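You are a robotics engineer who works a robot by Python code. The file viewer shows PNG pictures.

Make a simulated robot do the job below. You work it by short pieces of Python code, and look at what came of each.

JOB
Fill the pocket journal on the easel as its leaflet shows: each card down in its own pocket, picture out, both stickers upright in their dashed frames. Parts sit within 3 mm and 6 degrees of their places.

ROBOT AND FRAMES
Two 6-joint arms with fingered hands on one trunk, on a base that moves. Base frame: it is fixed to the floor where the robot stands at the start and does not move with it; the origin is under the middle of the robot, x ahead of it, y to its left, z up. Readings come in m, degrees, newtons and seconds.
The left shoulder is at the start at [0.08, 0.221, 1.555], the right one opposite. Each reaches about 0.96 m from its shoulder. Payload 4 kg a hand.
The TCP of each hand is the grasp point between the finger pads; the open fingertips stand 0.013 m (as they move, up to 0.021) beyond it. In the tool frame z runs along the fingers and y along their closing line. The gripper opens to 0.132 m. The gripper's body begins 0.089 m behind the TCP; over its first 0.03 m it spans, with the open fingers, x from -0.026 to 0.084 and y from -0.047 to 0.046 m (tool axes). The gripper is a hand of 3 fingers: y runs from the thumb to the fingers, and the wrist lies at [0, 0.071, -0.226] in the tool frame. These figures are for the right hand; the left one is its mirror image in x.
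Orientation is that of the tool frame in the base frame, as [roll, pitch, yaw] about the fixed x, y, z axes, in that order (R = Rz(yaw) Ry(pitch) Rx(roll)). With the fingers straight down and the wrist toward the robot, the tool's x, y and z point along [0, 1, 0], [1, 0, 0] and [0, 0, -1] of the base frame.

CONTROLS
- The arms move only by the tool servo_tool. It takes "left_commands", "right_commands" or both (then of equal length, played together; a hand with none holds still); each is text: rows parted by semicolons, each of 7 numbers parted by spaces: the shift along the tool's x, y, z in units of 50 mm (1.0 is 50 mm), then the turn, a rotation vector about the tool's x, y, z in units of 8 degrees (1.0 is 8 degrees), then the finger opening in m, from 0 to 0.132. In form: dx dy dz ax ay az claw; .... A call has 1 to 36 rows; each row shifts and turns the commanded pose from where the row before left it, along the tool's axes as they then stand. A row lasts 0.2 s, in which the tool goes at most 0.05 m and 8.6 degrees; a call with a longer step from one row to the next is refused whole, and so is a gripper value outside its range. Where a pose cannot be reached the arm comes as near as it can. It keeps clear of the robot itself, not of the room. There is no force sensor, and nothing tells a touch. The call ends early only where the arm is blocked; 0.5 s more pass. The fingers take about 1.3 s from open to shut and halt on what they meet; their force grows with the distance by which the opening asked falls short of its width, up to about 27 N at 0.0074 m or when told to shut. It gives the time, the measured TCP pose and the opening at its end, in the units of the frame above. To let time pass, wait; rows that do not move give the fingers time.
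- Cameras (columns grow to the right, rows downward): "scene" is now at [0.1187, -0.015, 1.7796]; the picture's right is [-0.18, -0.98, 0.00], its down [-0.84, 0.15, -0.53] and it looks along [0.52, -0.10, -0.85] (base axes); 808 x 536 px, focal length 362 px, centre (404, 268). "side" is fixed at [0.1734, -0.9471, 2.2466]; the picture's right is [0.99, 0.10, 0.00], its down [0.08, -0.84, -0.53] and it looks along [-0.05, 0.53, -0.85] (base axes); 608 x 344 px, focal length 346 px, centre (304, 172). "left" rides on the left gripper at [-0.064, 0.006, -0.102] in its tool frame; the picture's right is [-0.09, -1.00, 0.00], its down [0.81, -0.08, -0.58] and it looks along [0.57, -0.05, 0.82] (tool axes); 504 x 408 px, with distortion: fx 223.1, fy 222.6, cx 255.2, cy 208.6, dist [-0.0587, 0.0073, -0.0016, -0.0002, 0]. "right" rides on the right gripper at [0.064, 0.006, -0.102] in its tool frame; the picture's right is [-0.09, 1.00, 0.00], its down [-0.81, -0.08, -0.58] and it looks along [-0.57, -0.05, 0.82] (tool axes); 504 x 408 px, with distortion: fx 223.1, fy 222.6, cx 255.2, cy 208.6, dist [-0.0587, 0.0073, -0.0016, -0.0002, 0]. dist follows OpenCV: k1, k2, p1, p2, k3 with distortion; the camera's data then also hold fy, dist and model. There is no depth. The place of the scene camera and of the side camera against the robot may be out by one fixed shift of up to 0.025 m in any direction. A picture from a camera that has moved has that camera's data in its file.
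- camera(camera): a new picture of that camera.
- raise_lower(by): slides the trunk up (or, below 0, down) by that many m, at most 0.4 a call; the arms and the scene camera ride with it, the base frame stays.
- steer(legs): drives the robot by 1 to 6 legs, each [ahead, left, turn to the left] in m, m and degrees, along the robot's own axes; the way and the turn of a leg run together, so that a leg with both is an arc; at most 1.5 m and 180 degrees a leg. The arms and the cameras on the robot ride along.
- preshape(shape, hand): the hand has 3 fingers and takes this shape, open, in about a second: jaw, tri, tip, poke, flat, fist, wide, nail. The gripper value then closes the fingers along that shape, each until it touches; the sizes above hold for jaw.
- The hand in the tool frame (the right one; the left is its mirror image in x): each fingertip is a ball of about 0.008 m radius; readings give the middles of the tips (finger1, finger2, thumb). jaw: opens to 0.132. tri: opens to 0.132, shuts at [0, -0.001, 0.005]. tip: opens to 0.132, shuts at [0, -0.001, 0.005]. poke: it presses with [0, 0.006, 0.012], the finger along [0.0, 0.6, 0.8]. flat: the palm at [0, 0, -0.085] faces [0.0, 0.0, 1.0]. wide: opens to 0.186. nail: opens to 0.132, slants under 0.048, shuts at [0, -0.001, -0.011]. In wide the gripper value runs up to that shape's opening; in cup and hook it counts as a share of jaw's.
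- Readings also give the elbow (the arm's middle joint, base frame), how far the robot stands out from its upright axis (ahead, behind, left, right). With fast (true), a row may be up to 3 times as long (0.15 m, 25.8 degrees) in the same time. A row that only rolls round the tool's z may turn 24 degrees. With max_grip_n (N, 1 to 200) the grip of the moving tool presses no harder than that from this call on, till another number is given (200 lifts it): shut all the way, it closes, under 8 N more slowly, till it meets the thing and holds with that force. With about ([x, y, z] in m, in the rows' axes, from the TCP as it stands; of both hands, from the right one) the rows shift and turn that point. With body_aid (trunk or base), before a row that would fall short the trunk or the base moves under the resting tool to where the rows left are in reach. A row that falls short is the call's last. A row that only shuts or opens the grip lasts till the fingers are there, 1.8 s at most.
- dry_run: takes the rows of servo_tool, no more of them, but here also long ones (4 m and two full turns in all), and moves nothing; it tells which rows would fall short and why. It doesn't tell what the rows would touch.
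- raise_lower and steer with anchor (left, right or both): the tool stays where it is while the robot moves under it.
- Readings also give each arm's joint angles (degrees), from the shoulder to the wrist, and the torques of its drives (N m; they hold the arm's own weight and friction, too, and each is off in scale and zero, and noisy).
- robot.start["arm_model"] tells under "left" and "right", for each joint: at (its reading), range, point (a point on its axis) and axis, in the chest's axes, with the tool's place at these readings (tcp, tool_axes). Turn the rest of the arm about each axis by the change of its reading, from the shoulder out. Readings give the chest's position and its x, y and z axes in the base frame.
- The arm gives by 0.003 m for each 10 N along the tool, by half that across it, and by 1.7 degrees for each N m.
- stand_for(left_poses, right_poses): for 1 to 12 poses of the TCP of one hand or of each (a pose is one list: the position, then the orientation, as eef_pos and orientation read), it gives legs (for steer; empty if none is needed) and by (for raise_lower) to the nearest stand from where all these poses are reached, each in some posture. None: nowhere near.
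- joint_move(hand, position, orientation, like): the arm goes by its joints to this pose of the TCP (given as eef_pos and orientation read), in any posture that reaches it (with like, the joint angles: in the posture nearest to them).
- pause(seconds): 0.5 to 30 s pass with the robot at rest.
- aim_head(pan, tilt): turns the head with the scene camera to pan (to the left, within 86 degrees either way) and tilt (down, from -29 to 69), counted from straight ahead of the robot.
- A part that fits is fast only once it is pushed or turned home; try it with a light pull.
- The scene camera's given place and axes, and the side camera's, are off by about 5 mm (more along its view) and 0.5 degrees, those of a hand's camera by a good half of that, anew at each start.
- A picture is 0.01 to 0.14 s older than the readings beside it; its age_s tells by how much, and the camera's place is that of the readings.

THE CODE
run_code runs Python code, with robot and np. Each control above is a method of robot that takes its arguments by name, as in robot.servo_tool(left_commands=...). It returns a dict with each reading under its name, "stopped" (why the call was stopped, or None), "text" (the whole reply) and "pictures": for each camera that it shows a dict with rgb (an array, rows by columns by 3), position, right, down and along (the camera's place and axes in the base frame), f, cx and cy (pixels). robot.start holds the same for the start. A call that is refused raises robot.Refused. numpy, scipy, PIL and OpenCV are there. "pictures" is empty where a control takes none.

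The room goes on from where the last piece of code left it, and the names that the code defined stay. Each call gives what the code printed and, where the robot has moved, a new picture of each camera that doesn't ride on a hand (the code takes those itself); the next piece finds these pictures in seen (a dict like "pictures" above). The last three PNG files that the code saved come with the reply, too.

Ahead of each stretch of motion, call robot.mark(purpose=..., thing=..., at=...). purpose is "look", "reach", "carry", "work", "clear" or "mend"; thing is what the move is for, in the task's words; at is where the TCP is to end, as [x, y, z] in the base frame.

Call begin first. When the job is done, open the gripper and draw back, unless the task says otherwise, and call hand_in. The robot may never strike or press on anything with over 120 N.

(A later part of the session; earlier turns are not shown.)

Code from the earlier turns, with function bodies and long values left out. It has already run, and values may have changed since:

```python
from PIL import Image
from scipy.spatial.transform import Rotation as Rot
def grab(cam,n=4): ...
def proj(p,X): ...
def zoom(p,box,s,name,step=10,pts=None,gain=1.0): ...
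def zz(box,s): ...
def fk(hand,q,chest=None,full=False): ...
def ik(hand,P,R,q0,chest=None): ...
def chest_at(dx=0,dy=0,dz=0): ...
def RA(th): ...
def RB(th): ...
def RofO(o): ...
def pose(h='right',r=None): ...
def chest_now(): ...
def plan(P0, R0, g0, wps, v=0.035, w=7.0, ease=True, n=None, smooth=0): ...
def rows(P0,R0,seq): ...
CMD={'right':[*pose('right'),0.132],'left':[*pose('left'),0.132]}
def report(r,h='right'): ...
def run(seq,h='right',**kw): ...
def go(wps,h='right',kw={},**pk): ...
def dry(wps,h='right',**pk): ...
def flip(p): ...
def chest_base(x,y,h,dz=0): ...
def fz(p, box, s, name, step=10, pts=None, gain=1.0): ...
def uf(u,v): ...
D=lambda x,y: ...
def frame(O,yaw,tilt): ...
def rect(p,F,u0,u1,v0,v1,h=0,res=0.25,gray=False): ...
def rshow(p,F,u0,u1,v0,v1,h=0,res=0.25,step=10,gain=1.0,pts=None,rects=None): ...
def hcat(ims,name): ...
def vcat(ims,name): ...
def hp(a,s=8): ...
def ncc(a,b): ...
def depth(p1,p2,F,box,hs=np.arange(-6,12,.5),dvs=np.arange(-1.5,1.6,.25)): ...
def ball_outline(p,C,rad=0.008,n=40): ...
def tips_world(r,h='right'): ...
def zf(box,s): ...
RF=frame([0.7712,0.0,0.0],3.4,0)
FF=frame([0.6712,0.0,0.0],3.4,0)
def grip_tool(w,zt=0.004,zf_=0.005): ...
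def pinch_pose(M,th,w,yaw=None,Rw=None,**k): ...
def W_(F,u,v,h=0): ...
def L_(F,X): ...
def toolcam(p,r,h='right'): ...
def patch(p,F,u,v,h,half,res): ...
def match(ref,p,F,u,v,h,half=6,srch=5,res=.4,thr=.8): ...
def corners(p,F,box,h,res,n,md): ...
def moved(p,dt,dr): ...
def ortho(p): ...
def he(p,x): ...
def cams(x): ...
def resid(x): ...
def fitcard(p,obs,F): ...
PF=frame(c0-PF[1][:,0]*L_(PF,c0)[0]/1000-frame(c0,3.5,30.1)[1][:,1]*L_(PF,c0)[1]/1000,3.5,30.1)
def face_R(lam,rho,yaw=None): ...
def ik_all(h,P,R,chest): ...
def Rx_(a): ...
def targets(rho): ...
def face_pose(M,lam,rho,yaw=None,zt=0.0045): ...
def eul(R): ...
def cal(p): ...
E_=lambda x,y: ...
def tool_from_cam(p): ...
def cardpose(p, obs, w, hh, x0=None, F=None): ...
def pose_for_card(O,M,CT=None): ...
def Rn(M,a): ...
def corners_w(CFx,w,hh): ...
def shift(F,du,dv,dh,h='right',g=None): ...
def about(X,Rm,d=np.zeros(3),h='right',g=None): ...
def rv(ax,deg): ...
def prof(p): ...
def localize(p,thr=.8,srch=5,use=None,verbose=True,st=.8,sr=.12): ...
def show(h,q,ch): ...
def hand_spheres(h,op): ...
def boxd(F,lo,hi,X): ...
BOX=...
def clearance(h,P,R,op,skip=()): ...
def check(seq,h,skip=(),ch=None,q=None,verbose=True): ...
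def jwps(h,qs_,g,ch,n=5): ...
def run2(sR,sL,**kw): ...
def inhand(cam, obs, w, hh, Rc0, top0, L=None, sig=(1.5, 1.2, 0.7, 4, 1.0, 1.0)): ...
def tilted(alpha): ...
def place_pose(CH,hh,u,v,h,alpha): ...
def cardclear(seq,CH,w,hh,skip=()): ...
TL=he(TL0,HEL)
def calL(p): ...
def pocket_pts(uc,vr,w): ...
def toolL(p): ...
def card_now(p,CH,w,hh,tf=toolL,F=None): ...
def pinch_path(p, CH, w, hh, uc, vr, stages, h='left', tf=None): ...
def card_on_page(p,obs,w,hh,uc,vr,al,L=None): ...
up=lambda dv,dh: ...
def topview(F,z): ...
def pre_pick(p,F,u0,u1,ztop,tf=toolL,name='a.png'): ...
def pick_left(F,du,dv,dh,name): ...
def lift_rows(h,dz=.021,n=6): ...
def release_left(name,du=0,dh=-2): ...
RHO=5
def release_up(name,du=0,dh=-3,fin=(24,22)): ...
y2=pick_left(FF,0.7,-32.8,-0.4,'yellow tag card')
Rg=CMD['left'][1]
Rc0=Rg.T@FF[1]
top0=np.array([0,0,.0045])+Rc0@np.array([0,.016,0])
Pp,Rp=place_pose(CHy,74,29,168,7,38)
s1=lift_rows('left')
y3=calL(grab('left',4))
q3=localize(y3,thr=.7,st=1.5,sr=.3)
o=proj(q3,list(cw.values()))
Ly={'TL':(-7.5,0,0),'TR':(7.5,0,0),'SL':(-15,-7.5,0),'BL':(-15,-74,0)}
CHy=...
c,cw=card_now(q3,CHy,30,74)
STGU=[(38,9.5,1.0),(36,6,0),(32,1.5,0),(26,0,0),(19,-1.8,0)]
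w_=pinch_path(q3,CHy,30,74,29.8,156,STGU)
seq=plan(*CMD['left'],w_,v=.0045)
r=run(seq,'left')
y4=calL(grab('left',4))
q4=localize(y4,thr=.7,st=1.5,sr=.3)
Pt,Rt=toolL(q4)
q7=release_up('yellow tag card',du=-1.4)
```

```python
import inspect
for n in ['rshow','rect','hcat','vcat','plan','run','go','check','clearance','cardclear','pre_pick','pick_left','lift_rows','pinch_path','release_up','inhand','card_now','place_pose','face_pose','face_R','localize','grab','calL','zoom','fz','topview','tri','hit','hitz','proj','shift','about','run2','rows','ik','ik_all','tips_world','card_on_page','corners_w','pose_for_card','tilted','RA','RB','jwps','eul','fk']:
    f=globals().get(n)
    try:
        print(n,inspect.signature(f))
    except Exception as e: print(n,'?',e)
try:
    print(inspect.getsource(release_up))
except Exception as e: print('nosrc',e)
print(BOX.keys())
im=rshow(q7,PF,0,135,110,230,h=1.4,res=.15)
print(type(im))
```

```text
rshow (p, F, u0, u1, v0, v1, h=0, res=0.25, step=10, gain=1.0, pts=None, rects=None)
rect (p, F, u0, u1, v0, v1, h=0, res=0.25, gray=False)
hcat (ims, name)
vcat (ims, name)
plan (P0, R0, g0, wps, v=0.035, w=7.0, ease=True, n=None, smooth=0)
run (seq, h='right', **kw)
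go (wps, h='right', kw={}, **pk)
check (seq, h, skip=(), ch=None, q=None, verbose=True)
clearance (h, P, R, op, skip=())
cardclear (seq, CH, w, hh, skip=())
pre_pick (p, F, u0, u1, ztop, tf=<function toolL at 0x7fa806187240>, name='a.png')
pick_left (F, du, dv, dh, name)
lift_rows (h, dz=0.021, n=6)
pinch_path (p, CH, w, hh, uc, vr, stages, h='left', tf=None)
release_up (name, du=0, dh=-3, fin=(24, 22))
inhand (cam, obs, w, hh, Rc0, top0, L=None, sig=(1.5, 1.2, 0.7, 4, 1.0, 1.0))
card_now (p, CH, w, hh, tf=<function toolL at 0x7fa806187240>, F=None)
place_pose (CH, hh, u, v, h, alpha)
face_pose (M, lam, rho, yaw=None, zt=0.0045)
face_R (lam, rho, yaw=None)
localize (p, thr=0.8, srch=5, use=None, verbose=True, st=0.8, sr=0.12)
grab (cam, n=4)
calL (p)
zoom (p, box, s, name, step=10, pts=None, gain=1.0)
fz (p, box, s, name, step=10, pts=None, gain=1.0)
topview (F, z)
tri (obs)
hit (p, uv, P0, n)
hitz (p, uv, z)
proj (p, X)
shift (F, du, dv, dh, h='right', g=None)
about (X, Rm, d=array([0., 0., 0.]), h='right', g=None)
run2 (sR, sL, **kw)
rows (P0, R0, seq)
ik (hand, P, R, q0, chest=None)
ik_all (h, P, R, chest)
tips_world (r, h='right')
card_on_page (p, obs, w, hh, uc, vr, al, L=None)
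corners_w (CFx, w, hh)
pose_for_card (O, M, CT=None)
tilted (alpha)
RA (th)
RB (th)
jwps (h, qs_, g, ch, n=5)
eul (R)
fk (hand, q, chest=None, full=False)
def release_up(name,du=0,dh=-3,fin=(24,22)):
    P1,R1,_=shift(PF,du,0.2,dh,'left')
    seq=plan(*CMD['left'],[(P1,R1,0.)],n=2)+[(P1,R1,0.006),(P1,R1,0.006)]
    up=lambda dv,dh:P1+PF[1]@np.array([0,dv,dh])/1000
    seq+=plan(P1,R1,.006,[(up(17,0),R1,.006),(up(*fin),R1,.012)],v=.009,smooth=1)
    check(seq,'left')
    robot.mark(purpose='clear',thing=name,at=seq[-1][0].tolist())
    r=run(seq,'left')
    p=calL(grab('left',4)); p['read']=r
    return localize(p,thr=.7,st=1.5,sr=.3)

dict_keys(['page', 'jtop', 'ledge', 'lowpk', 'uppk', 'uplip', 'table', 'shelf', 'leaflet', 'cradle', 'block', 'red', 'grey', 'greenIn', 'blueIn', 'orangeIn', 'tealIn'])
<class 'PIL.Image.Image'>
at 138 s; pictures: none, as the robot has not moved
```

```python
hcat([im],'a.png')
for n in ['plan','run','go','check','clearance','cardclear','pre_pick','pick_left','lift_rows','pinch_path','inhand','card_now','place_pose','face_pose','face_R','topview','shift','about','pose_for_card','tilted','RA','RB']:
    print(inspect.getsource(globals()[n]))
print(BOX)
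```

```text
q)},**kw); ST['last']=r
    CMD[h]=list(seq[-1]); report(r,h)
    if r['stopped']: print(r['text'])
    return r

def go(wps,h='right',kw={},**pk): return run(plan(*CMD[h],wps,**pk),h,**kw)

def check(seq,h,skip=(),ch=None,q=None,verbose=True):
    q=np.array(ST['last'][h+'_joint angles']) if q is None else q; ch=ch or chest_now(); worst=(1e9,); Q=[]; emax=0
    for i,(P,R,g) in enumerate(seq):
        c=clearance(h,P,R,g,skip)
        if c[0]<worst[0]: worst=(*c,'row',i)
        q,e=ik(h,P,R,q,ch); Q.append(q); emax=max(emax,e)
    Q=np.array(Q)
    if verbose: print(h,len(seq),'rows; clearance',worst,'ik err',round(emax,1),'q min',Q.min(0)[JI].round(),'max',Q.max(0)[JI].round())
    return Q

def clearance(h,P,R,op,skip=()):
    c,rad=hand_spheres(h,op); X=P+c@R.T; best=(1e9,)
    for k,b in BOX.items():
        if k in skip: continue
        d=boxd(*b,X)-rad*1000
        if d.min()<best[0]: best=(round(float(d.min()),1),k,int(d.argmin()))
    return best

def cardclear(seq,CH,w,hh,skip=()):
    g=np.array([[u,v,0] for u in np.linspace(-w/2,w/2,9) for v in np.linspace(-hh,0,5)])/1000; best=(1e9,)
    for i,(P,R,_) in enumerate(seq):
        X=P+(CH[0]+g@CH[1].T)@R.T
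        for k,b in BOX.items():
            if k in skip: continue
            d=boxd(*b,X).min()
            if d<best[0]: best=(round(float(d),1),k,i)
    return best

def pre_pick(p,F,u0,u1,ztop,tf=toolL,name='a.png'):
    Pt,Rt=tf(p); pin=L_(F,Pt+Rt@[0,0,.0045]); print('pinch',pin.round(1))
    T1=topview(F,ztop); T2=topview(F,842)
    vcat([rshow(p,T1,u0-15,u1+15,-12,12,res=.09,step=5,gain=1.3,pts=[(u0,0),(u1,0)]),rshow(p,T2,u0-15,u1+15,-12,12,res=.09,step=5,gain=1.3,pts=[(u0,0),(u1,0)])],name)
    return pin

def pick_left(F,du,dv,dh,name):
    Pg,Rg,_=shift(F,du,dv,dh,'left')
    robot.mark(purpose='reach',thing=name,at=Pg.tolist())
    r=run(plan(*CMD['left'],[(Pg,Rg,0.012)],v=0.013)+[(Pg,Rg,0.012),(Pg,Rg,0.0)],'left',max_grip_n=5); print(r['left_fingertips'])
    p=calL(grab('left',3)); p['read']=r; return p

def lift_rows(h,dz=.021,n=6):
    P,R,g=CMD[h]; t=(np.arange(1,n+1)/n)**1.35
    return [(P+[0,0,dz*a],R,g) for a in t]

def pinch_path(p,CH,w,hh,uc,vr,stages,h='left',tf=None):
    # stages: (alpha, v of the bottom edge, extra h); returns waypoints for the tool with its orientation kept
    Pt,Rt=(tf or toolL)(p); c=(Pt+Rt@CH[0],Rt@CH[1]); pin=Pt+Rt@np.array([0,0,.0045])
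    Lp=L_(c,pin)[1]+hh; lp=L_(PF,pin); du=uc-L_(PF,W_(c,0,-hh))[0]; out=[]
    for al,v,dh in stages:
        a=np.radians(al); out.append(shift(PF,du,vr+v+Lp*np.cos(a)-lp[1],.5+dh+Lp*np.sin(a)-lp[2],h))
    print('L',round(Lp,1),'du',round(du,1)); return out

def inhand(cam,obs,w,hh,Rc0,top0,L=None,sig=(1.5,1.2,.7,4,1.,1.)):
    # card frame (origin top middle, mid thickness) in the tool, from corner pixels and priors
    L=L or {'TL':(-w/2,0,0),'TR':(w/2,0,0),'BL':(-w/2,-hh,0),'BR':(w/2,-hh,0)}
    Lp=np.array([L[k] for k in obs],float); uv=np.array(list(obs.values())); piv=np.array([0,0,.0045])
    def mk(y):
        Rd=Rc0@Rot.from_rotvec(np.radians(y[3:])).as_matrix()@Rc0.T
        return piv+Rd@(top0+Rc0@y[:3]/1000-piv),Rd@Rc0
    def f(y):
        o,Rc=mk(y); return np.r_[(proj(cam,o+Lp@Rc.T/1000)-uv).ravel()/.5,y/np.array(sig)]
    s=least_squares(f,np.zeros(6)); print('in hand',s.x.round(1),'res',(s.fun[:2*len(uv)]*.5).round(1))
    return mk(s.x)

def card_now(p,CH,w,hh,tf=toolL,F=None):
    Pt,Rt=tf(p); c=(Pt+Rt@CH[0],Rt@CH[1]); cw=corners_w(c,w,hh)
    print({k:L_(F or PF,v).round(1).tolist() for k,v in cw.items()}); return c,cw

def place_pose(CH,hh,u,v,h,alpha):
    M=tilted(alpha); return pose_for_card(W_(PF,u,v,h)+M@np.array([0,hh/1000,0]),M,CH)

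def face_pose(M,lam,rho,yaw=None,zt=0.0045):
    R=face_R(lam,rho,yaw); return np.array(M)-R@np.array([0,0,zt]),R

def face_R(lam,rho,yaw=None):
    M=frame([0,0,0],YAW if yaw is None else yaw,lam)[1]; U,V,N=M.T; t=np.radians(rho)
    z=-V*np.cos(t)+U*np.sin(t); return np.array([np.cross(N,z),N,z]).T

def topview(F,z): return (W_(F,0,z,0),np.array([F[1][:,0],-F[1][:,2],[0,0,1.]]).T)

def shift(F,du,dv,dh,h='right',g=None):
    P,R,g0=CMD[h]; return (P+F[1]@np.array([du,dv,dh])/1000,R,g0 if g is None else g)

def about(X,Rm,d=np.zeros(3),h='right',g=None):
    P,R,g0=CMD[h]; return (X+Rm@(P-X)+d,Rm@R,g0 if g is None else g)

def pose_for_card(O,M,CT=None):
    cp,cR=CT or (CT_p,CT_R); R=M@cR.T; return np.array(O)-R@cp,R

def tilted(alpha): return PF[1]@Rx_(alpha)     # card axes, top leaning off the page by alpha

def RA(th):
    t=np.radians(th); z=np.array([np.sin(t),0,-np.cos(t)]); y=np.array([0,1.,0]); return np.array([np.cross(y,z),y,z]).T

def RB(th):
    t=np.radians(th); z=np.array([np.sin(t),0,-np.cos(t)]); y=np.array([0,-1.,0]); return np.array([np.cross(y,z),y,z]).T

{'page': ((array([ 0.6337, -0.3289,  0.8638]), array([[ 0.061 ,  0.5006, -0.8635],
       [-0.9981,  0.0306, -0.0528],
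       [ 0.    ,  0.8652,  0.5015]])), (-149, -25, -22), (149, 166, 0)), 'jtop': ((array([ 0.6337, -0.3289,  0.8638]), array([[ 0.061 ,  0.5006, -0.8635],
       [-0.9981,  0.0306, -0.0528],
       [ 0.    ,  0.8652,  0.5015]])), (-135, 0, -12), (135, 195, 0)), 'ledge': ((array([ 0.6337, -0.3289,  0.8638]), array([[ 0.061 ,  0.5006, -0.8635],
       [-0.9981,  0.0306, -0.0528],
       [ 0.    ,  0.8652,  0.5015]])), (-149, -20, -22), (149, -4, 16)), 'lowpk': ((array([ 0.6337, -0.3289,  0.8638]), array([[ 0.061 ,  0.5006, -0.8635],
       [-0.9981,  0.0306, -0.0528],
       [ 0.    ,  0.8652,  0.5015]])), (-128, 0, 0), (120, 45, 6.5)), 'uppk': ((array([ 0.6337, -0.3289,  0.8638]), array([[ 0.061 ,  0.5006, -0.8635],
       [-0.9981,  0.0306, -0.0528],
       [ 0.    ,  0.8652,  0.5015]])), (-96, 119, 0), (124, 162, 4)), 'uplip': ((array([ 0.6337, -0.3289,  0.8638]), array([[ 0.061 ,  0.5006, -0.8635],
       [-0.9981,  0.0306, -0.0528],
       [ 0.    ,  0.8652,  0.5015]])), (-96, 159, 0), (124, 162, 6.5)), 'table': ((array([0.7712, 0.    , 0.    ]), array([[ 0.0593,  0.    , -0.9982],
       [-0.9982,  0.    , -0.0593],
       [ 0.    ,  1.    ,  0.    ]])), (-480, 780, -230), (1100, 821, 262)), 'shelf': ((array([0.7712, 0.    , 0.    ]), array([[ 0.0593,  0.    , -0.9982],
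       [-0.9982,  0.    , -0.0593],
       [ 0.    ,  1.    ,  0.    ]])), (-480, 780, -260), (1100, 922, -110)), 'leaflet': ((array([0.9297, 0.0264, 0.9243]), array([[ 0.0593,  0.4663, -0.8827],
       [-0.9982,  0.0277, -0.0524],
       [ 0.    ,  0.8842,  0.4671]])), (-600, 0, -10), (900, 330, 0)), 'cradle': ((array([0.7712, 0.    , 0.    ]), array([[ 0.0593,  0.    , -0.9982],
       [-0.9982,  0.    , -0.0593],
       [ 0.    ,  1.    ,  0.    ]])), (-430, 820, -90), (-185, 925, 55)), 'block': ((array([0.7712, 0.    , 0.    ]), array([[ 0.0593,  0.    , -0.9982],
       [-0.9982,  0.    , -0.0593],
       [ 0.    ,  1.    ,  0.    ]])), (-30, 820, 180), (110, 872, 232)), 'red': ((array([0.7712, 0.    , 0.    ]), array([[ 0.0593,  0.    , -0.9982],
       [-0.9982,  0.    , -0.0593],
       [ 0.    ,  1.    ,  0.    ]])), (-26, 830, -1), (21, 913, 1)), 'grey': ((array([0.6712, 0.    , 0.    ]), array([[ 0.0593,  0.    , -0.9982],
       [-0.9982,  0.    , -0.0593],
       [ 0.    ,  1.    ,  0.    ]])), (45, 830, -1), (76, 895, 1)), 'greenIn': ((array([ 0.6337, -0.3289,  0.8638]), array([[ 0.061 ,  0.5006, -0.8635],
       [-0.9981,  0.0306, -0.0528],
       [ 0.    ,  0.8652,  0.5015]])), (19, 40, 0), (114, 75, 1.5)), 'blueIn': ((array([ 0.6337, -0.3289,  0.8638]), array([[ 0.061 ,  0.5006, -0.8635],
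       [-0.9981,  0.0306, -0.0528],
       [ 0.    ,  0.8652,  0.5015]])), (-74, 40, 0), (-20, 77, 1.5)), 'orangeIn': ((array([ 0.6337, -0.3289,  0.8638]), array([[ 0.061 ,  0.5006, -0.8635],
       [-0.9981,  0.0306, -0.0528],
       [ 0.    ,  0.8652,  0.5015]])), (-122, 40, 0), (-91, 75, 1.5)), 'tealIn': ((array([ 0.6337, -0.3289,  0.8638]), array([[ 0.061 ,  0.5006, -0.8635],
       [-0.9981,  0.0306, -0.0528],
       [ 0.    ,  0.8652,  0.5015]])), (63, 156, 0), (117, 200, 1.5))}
at 138 s; pictures: a.png
```

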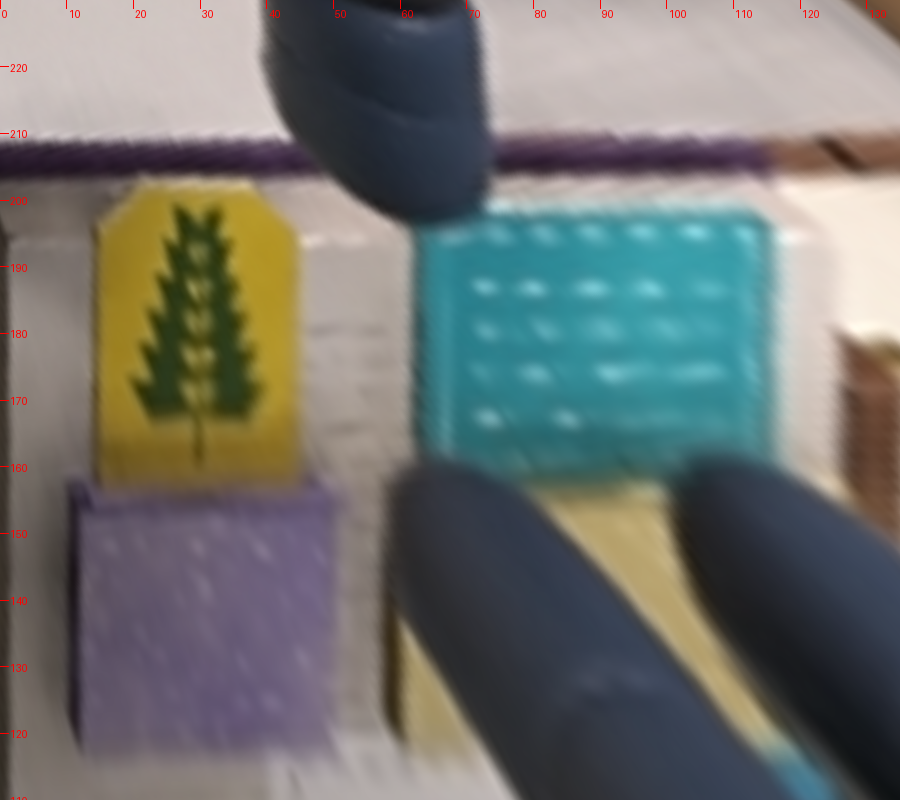

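```python
BOX['yellowIn']=(PF,(14,156,0),(46,203,1.5))
P0,R0,g0=CMD['left']; print(P0,eul(R0),g0,RHO, L_(PF,P0))
Pp,Rp=face_pose(W_(RF,-4,930,-1),5,RHO); print(Pp,eul(Rp))
mid=(P0*0.6+Pp*0.4); mid[2]=1.075
Rm_=Rot.from_matrix([R0,Rp]); 
from scipy.spatial.transform import Slerp
sl=Slerp([0,1],Rm_)
wps=[(P0+[0.0,0.06,0.01],sl(.12).as_matrix(),.014),(Pp+[0,-0.07,0.085],sl(.75).as_matrix(),.022),(Pp+[0,0,0.025],Rp,.022),(Pp,Rp,.022)]
seq=plan(P0,R0,g0,wps,v=.035,smooth=2)
Q=check(seq,'left'); print(Q[-1].round())
```

```text
[ 0.7181 -0.3513  1.0889] [-177.08889234509698, -5.007324878984043, -86.65456048848925] 0.012 5 [ 27.5343 236.297   41.2189]
[0.7723 0.0045 0.9345] [174.98099818251038, -4.980925321928864, -86.06312015822526]
left 16 rows; clearance (16.2, 'red', 4, 'row', 15) ik err 0.0 q min [ -55.   14.   70.  -33.  -90. -155.] max [ -20.   44.   98.  -10.  -73. -125.]
[ -20.   14.    0.   94.  -10.  -73. -155.]
at 138 s; pictures: none, as the robot has not moved
```

```python
robot.mark(purpose='reach',thing='red tag card',at=Pp.tolist())
r=run(seq,'left')
r1=calL(grab('left',4)); r1['read']=r
pin=pre_pick(r1,RF,-26,20,912.5)
Image.fromarray(r1['rgb'].astype(np.uint8)).resize((1008,816),Image.LANCZOS).save('b.png')
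```

```text
t 141.9 stopped None left P [0.7725 0.0025 0.9341] err mm [ 0.2 -2.  -0.4] rot err [-0.14  0.27  0.04] grip 0.0222 q [-20.4, 13.2, 0.0, 94.2, -10.0, -73.7, -154.3] chest [0.2099, -0.0416, 1.4555]
pinch [ -2.7 929.1  -1.8]
at 142 s; pictures: scene, side, a.png, b.png
```

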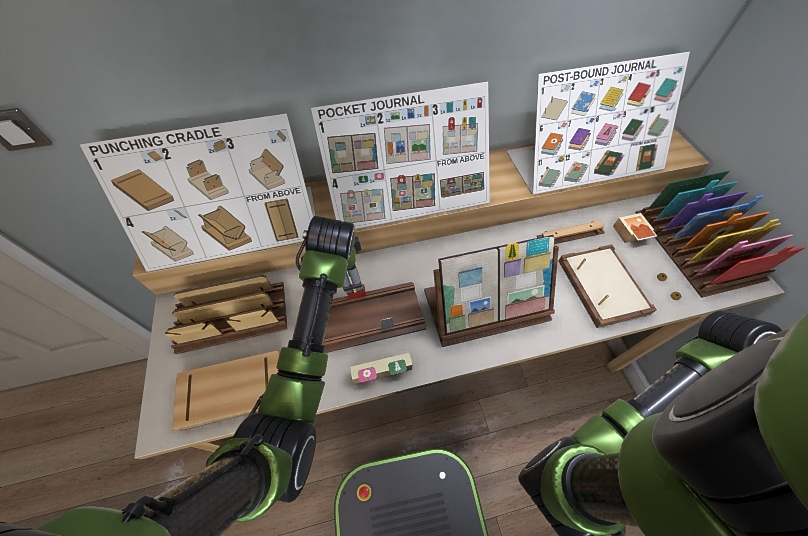

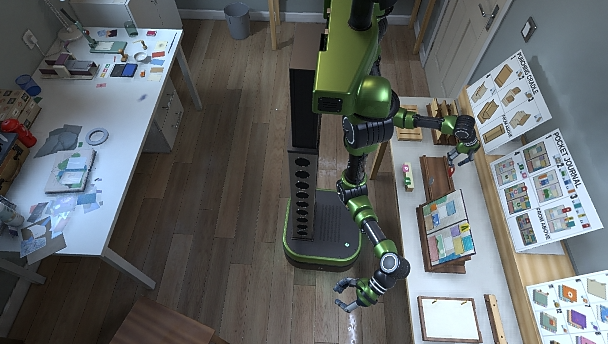

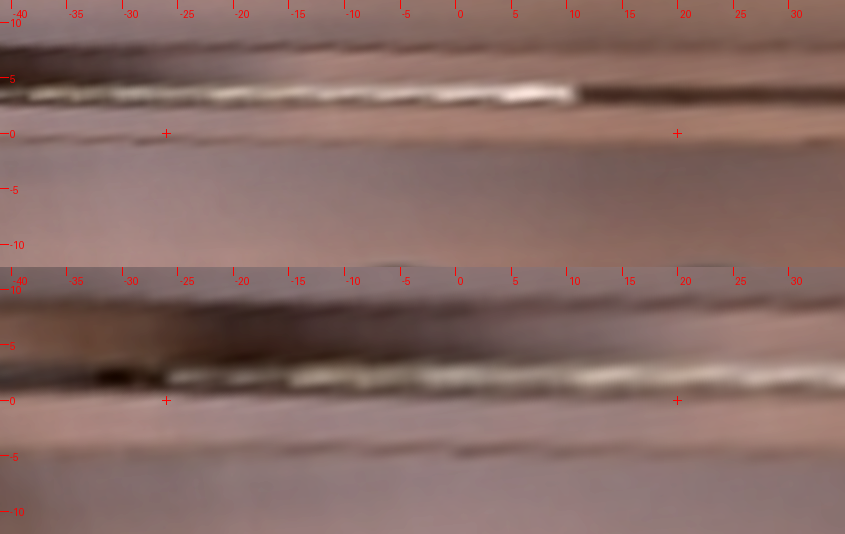

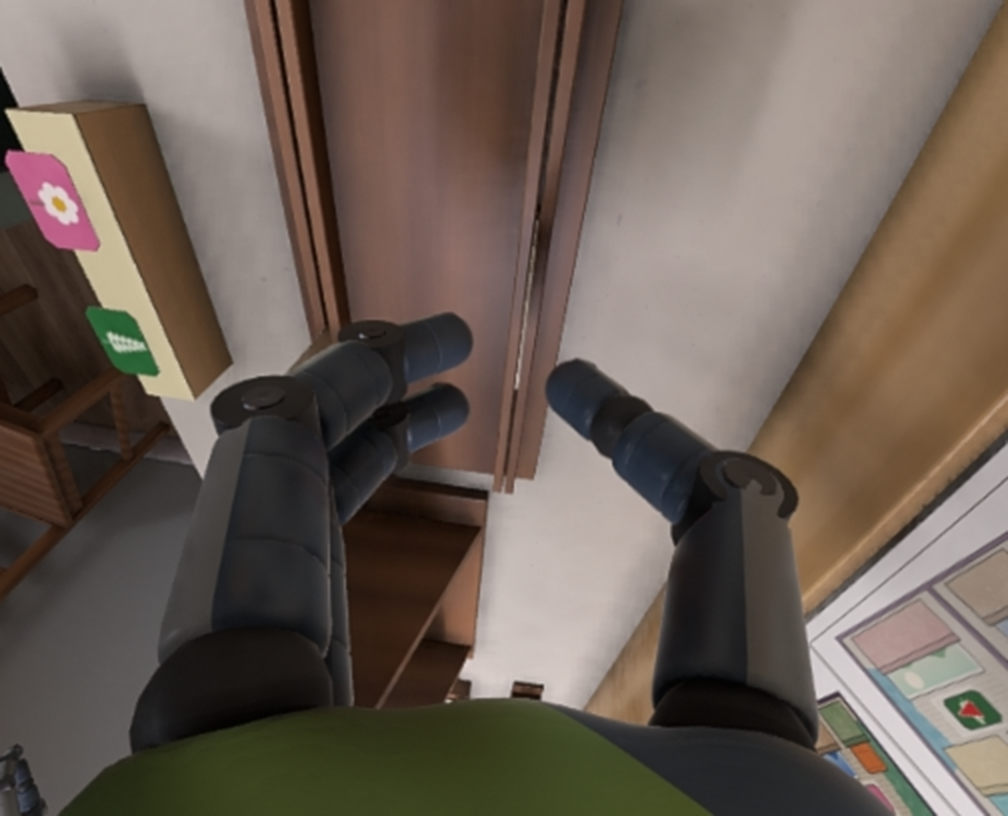

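```python
r2=pick_left(RF,0.5,-31.6,-1.4,'red tag card')
Rg=CMD['left'][1]
Image.fromarray(r2['rgb'].astype(np.uint8)).resize((1008,816),Image.LANCZOS).save('b.png')
Pt,Rt=toolL(r2); print(L_(RF,Pt+Rt@[0,0,.0045]).round(1))
Rc0=Rg.T@RF[1]; top0=np.array([0,0,.0045])+Rc0@[0,.015,0]; CH=(top0,Rc0)
BOX.pop('red')
w,hh,uc=46,82,-69
P0,R0,g0=CMD['left']
lr=lift_rows('left')
Pd,Rd=place_pose(CH,hh,uc-1,168,7,38); print(Pd,eul(Rd))
sl=Slerp([0,1],Rot.from_matrix([R0,Rd]))
Pl=lr[-1][0]
pre=Pd+PF[1]@np.array([0,.012,.028])
wps=[(Pl+[-0.005,-0.005,0.03],R0,0.),(pre+[0.0,0.09,0.005],sl(.7).as_matrix(),0.),(pre,Rd,0.),(Pd,Rd,0.)]
seq=lr+plan(Pl,R0,0.,wps,v=.028,smooth=2)
Q=check(seq,'left'); print(Q[-1].round()); print(cardclear(seq[6:],CH,w,hh),cardclear(seq[6:-2],CH,w,hh))
for P,R,g in seq: print(P.round(3), L_(PF,P+R@(CH[0]+CH[1]@[0,-.082,0])).round())
```

```text
t 144.4 stopped None left P [0.7718 0.0036 0.9015] err mm [-2.  -0.5 -1.4] rot err [-0.14  0.27  0.04] grip 0.0002 q [-20.3, 12.6, 0.0, 89.7, -10.3, -68.6, -153.4] chest [0.21, -0.0416, 1.4555]
[[-0.012, 0.007, 0.0054], [0.0121, 0.0074, 0.0056], [0.0006, -0.0076, 0.0031]]
[ -2.8 896.3  -1.2]
[ 0.698  -0.2544  1.0835] [-177.08889234509698, -5.007324878984031, -86.65456048848924]
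left 24 rows; clearance (42.4, 'jtop', 0, 'row', 23) ik err 0.0 q min [ -53.   13.   89.  -32.  -99. -154.] max [ -20.   31.  109.  -10.  -68. -132.]
[ -52.   31.    0.   92.  -31.  -91. -132.]
(6.0, 'uplip', 17) (19.9, 'uplip', 15)
[0.774 0.004 0.905] [-323.   54. -154.]
[0.774 0.004 0.908] [-323.   56. -152.]
[0.774 0.004 0.911] [-323.   59. -150.]
[0.774 0.004 0.915] [-323.   63. -148.]
[0.774 0.004 0.919] [-323.   66. -146.]
[0.774 0.004 0.924] [-323.   70. -144.]
[0.773 0.003 0.931] [-322.   76. -139.]
[ 0.77  -0.     0.942] [-319.   84. -132.]
[ 0.765 -0.008  0.956] [-311.   94. -120.]
[ 0.757 -0.022  0.973] [-298.  105. -104.]
[ 0.748 -0.039  0.991] [-281.  115.  -87.]
[ 0.738 -0.058  1.009] [-264.  125.  -69.]
[ 0.728 -0.076  1.027] [-246.  136.  -51.]
[ 0.718 -0.095  1.045] [-228.  146.  -33.]
[ 0.708 -0.113  1.062] [-210.  156.  -15.]
[ 0.698 -0.132  1.08 ] [-192.  166.    2.]
[ 0.689 -0.151  1.096] [-173.  175.   18.]
[ 0.683 -0.173  1.106] [-152.  181.   29.]
[ 0.68  -0.198  1.11 ] [-127.  183.   34.]
[ 0.68  -0.223  1.109] [-102.  182.   34.]
[ 0.683 -0.243  1.104] [-83. 179.  30.]
[ 0.688 -0.252  1.097] [-73. 175.  22.]
[ 0.694 -0.254  1.089] [-70. 171.  13.]
[ 0.698 -0.254  1.083] [-70. 168.   7.]
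at 144 s; pictures: scene, side, b.png
```

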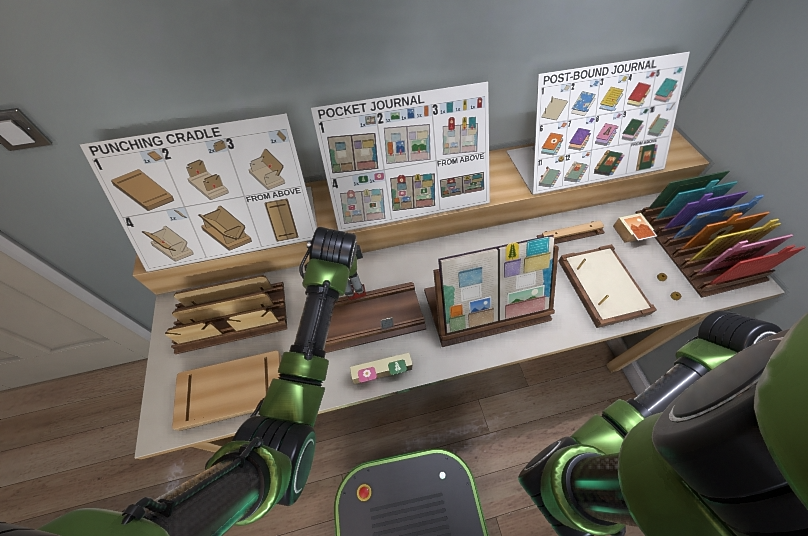

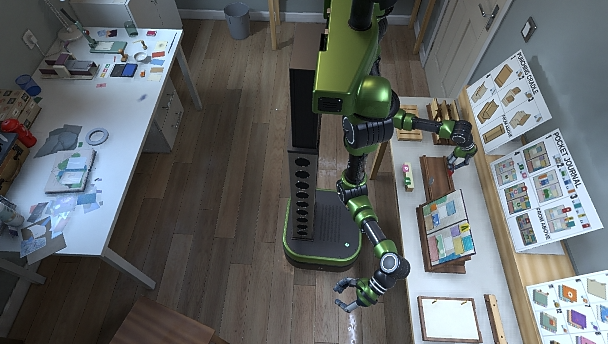

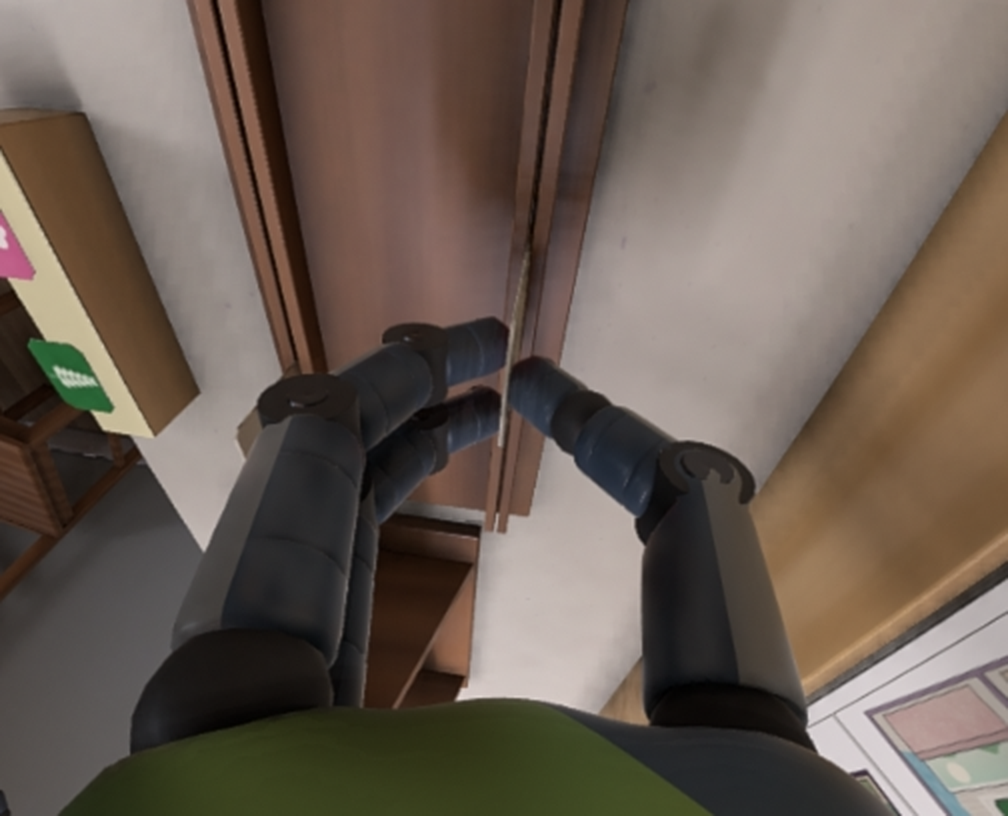

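```python
wps=[(Pl+[-0.008,-0.003,0.03],R0,0.),(pre+[-0.005,0.11,-0.005],sl(.7).as_matrix(),0.),(pre,Rd,0.),(Pd,Rd,0.)]
seq=lr+plan(Pl,R0,0.,wps,v=.028,smooth=2)
Q=check(seq,'left'); print(cardclear(seq[6:-3],CH,w,hh))
robot.mark(purpose='carry',thing='red tag card',at=Pd.tolist())
r=run(seq,'left')
r3=calL(grab('left',4)); r3['read']=r
r3=localize(r3,thr=.7,st=1.5,sr=.3)
c,cw=card_now(r3,CH,w,hh)
LR={'BL':(-w/2,-hh,0),'BR':(w/2,-hh,0),'SL':(-w/2,-11.5,0),'SR':(w/2,-11.5,0),'TL':(-w/2+11.5,0,0),'TR':(w/2-11.5,0,0)}
pts={k:proj(TL,CH[0]+CH[1]@np.array(v)/1000) for k,v in LR.items()}; print(pts)
zoom(r3,(200,90,320,250),7,'a.png',pts=list(pts.values()),gain=1.3)
Image.fromarray(r3['rgb'].astype(np.uint8)).resize((1008,816),Image.LANCZOS).save('b.png')
```

```text
left 24 rows; clearance (42.4, 'jtop', 0, 'row', 23) ik err 0.0 q min [ -53.   13.   89.  -32.  -99. -154.] max [ -20.   31.  112.  -10.  -68. -132.]
(26.0, 'page', 10)
t 149.8 stopped None left P [ 0.6984 -0.2566  1.0813] err mm [ 0.4 -2.2 -2.2] rot err [ 0.11 -0.08  0.16] grip 0.0002 q [-52.3, 30.6, 0.0, 92.0, -31.7, -91.3, -132.1] chest [0.2084, -0.0419, 1.4551]
loc n 41 [-1.27 -0.36  0.33 -0.26 -0.15  0.21] sd [0.26 0.36 0.28] med 0.16
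{'TL': [-90.7, 229.7, 56.9], 'TR': [-44.7, 230.0, 56.8], 'BL': [-90.5, 165.2, 6.3], 'BR': [-44.5, 165.5, 6.1]}
{'BL': array([[265.8814, 117.3073]]), 'BR': array([[259.5616, 169.7134]]), 'SL': array([[257.6873, 159.5443]]), 'SR': array([[250.5572, 223.8074]]), 'TL': array([[253.4042, 190.3829]]), 'TR': array([[249.8775, 223.0779]])}
Traceback (most recent call last):
  File "code89", line 11, in <module>
    zoom(r3,(200,90,320,250),7,'a.png',pts=list(pts.values()),gain=1.3)
    ~~~~^^^^^^^^^^^^^^^^^^^^^^^^^^^^^^^^^^^^^^^^^^^^^^^^^^^^^^^^^^^^^^^
  File "code2", line 46, in zoom
    for u,v in np.atleast_2d(pts):
        ^^^
ValueError: not enough values to unpack (expected 2, got 1)
at 150 s; pictures: scene, side
```

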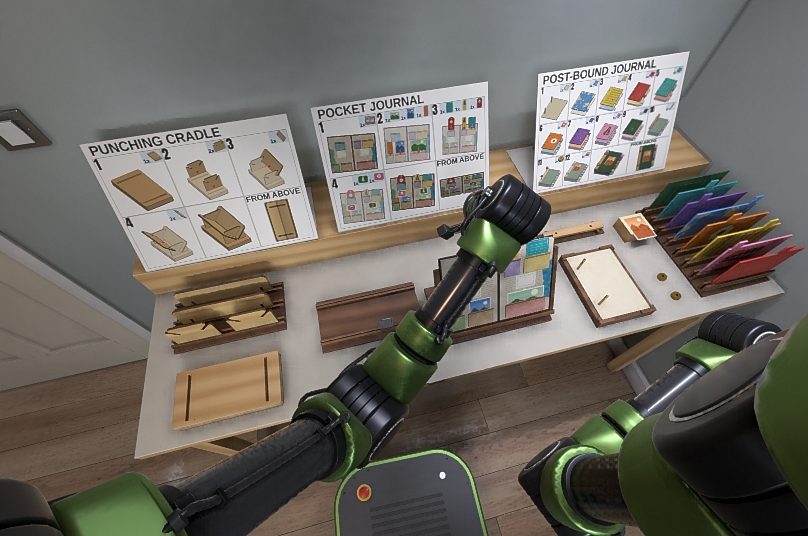

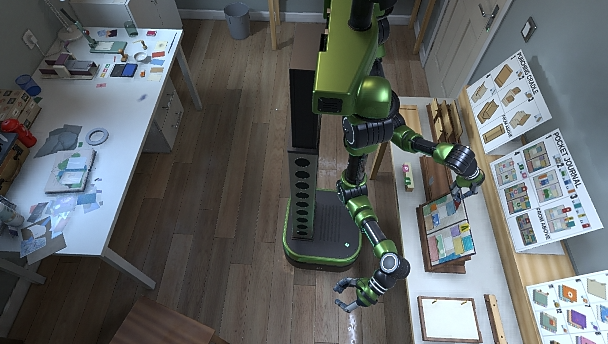

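```python
pts={k:v[0] for k,v in pts.items()}
zoom(r3,(210,95,320,240),7,'a.png',pts=list(pts.values()),gain=1.3)
Image.fromarray(r3['rgb'].astype(np.uint8)).resize((1008,816),Image.LANCZOS).save('b.png')
```

```text
at 150 s; pictures: a.png, b.png
```

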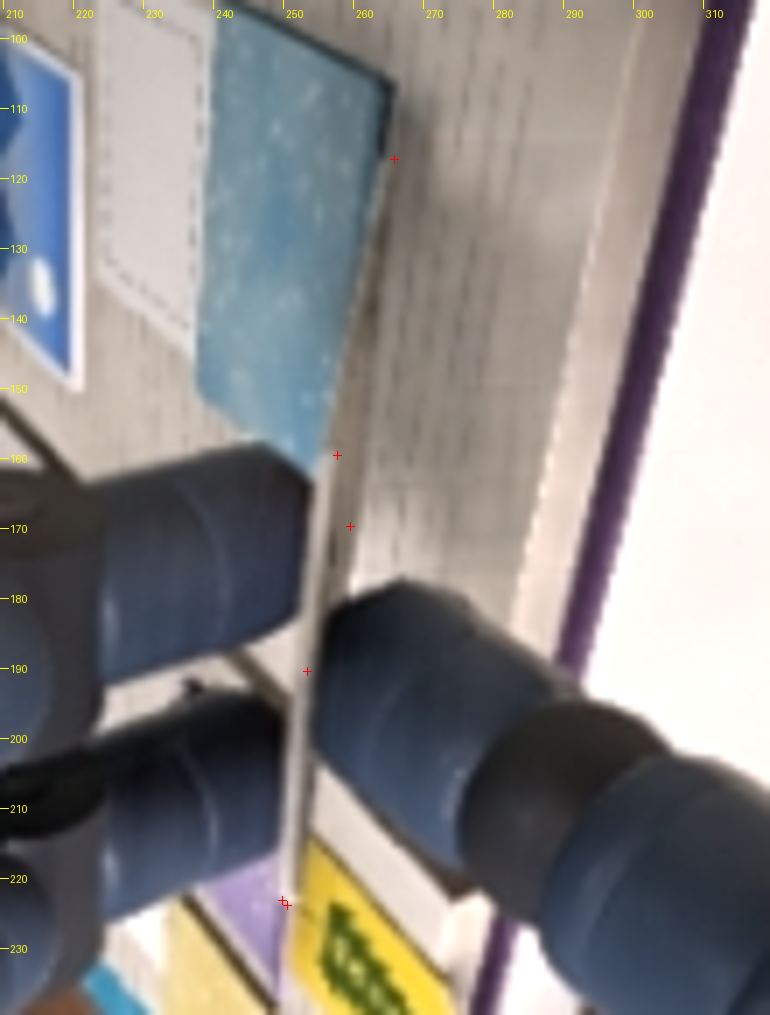

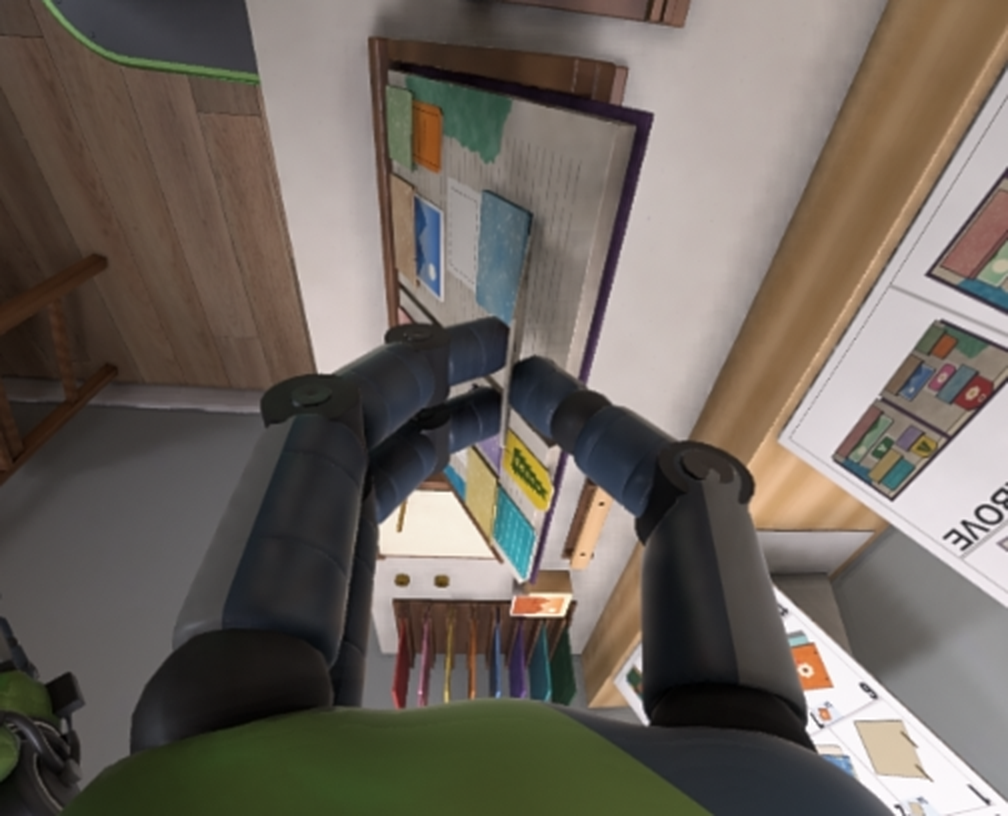

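```python
zoom(r3,(245,100,285,150),18,'a.png',step=5,gain=1.3)
zoom(r3,(238,145,278,232),12,'b.png',step=5,gain=1.3)
```

```text
at 150 s; pictures: a.png, b.png
```

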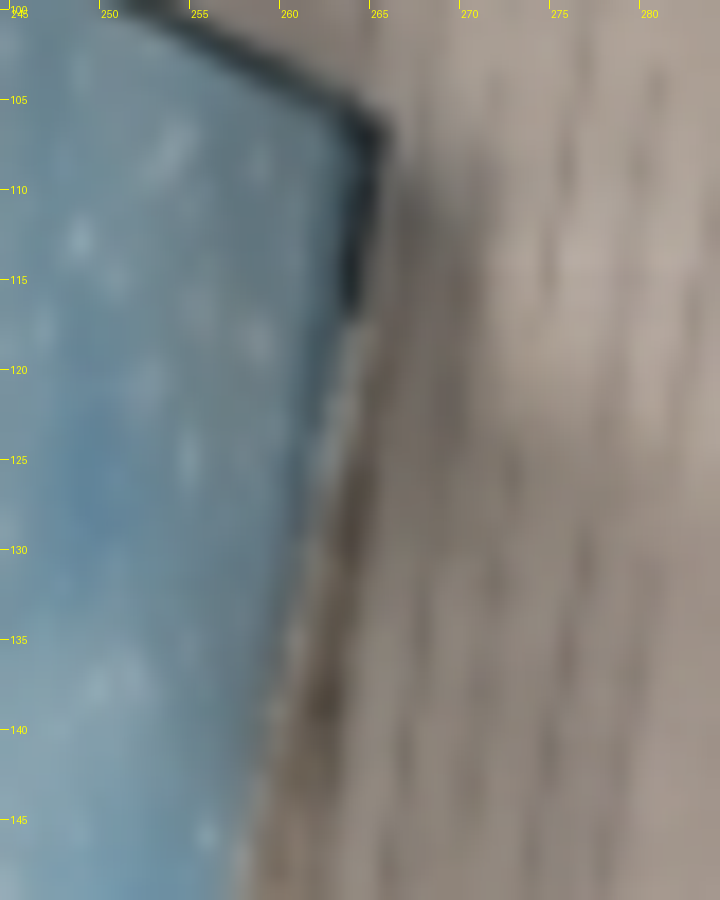

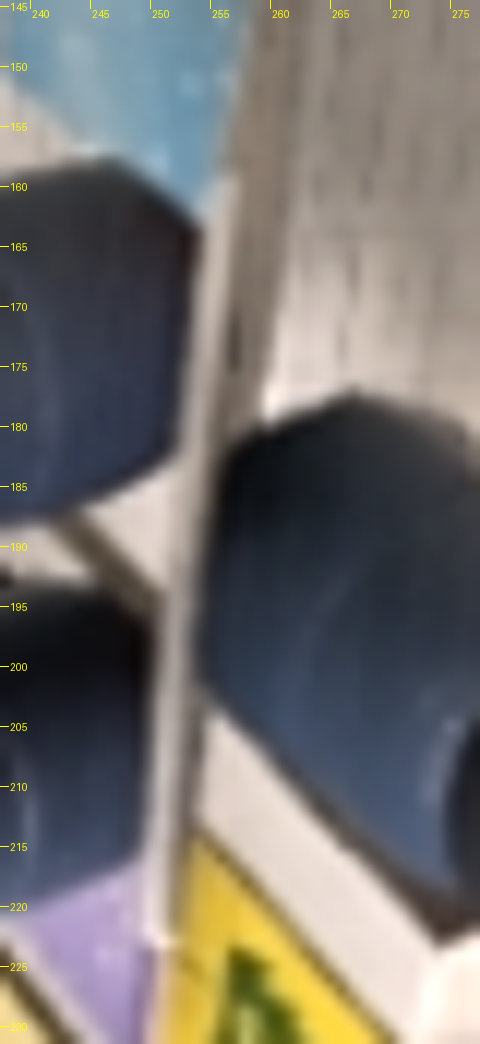

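```python
CH=inhand(TL,{'BL':(265.0,117.5),'SL':(256.3,159.2),'TR':(250.6,223.0)},w,hh,Rc0,top0,L=LR)
c,cw=card_now(r3,CH,w,hh)
print(STGU)
wp=pinch_path(r3,CH,w,hh,uc,156,STGU)
seq=plan(*CMD['left'],wp,v=.0045)
Q=check(seq,'left')
hcat([rshow(r3,PF,-110,-30,105,200,h=1,res=.12,pts=[(-92,156),(-46,156),(-96,156),(-96,120)])],'a.png')
```

```text
in hand [ 0.  -0.1  0.1 -0.1  1.3  0.2] res [-0.1 -0.   0.3  0.  -0.3 -0. ]
{'TL': [-90.7, 229.2, 57.2], 'TR': [-44.7, 230.3, 56.3], 'BL': [-90.2, 164.6, 6.7], 'BR': [-44.2, 165.7, 5.8]}
[(38, 9.5, 1.0), (36, 6, 0), (32, 1.5, 0), (26, 0, 0), (19, -1.8, 0)]
L 67.1 du -1.8
left 8 rows; clearance (25.5, 'jtop', 0, 'row', 7) ik err 0.0 q min [ -52.   31.   88.  -31.  -91. -133.] max [ -50.   32.   91.  -30.  -88. -132.]
at 150 s; pictures: a.png
```

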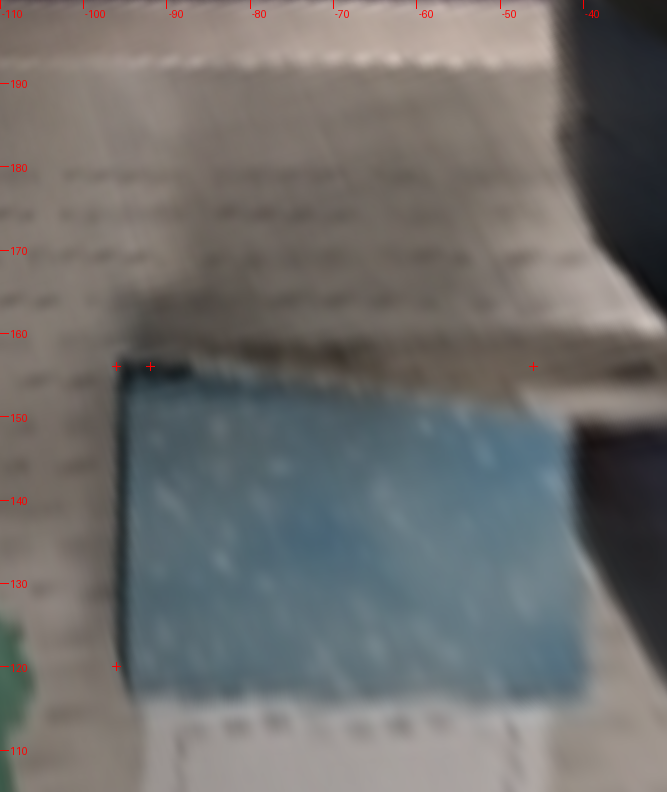

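```python
robot.mark(purpose='carry',thing='red tag card',at=seq[-1][0].tolist())
r=run(seq,'left')
r4=calL(grab('left',4)); r4['read']=r
r4=localize(r4,thr=.7,st=1.5,sr=.3)
Pt,Rt=toolL(r4); print('pinch',L_(PF,Pt+Rt@[0,0,.0045]).round(1))
hcat([rshow(r4,PF,-110,-30,105,200,h=1,res=.1,gain=1.3,pts=[(-92,156),(-46,156),(-96,156),(-96,120)])],'a.png')
zoom(r4,(210,95,320,240),7,'b.png',gain=1.3)
```

```text
t 151.6 stopped None left P [ 0.7183 -0.2536  1.0686] err mm [-1.2 -2.3 -1.9] rot err [0.11 0.02 0.05] grip 0.0002 q [-50.3, 31.3, 0.0, 88.7, -30.7, -88.2, -132.2] chest [0.2084, -0.0419, 1.4551]
loc n 33 [-2.63  1.29 -0.08 -0.41 -0.23  0.16] sd [0.24 0.35 0.26] med 0.11
pinch [-70.6 218.5  23.7]
at 152 s; pictures: scene, side, a.png, b.png
```

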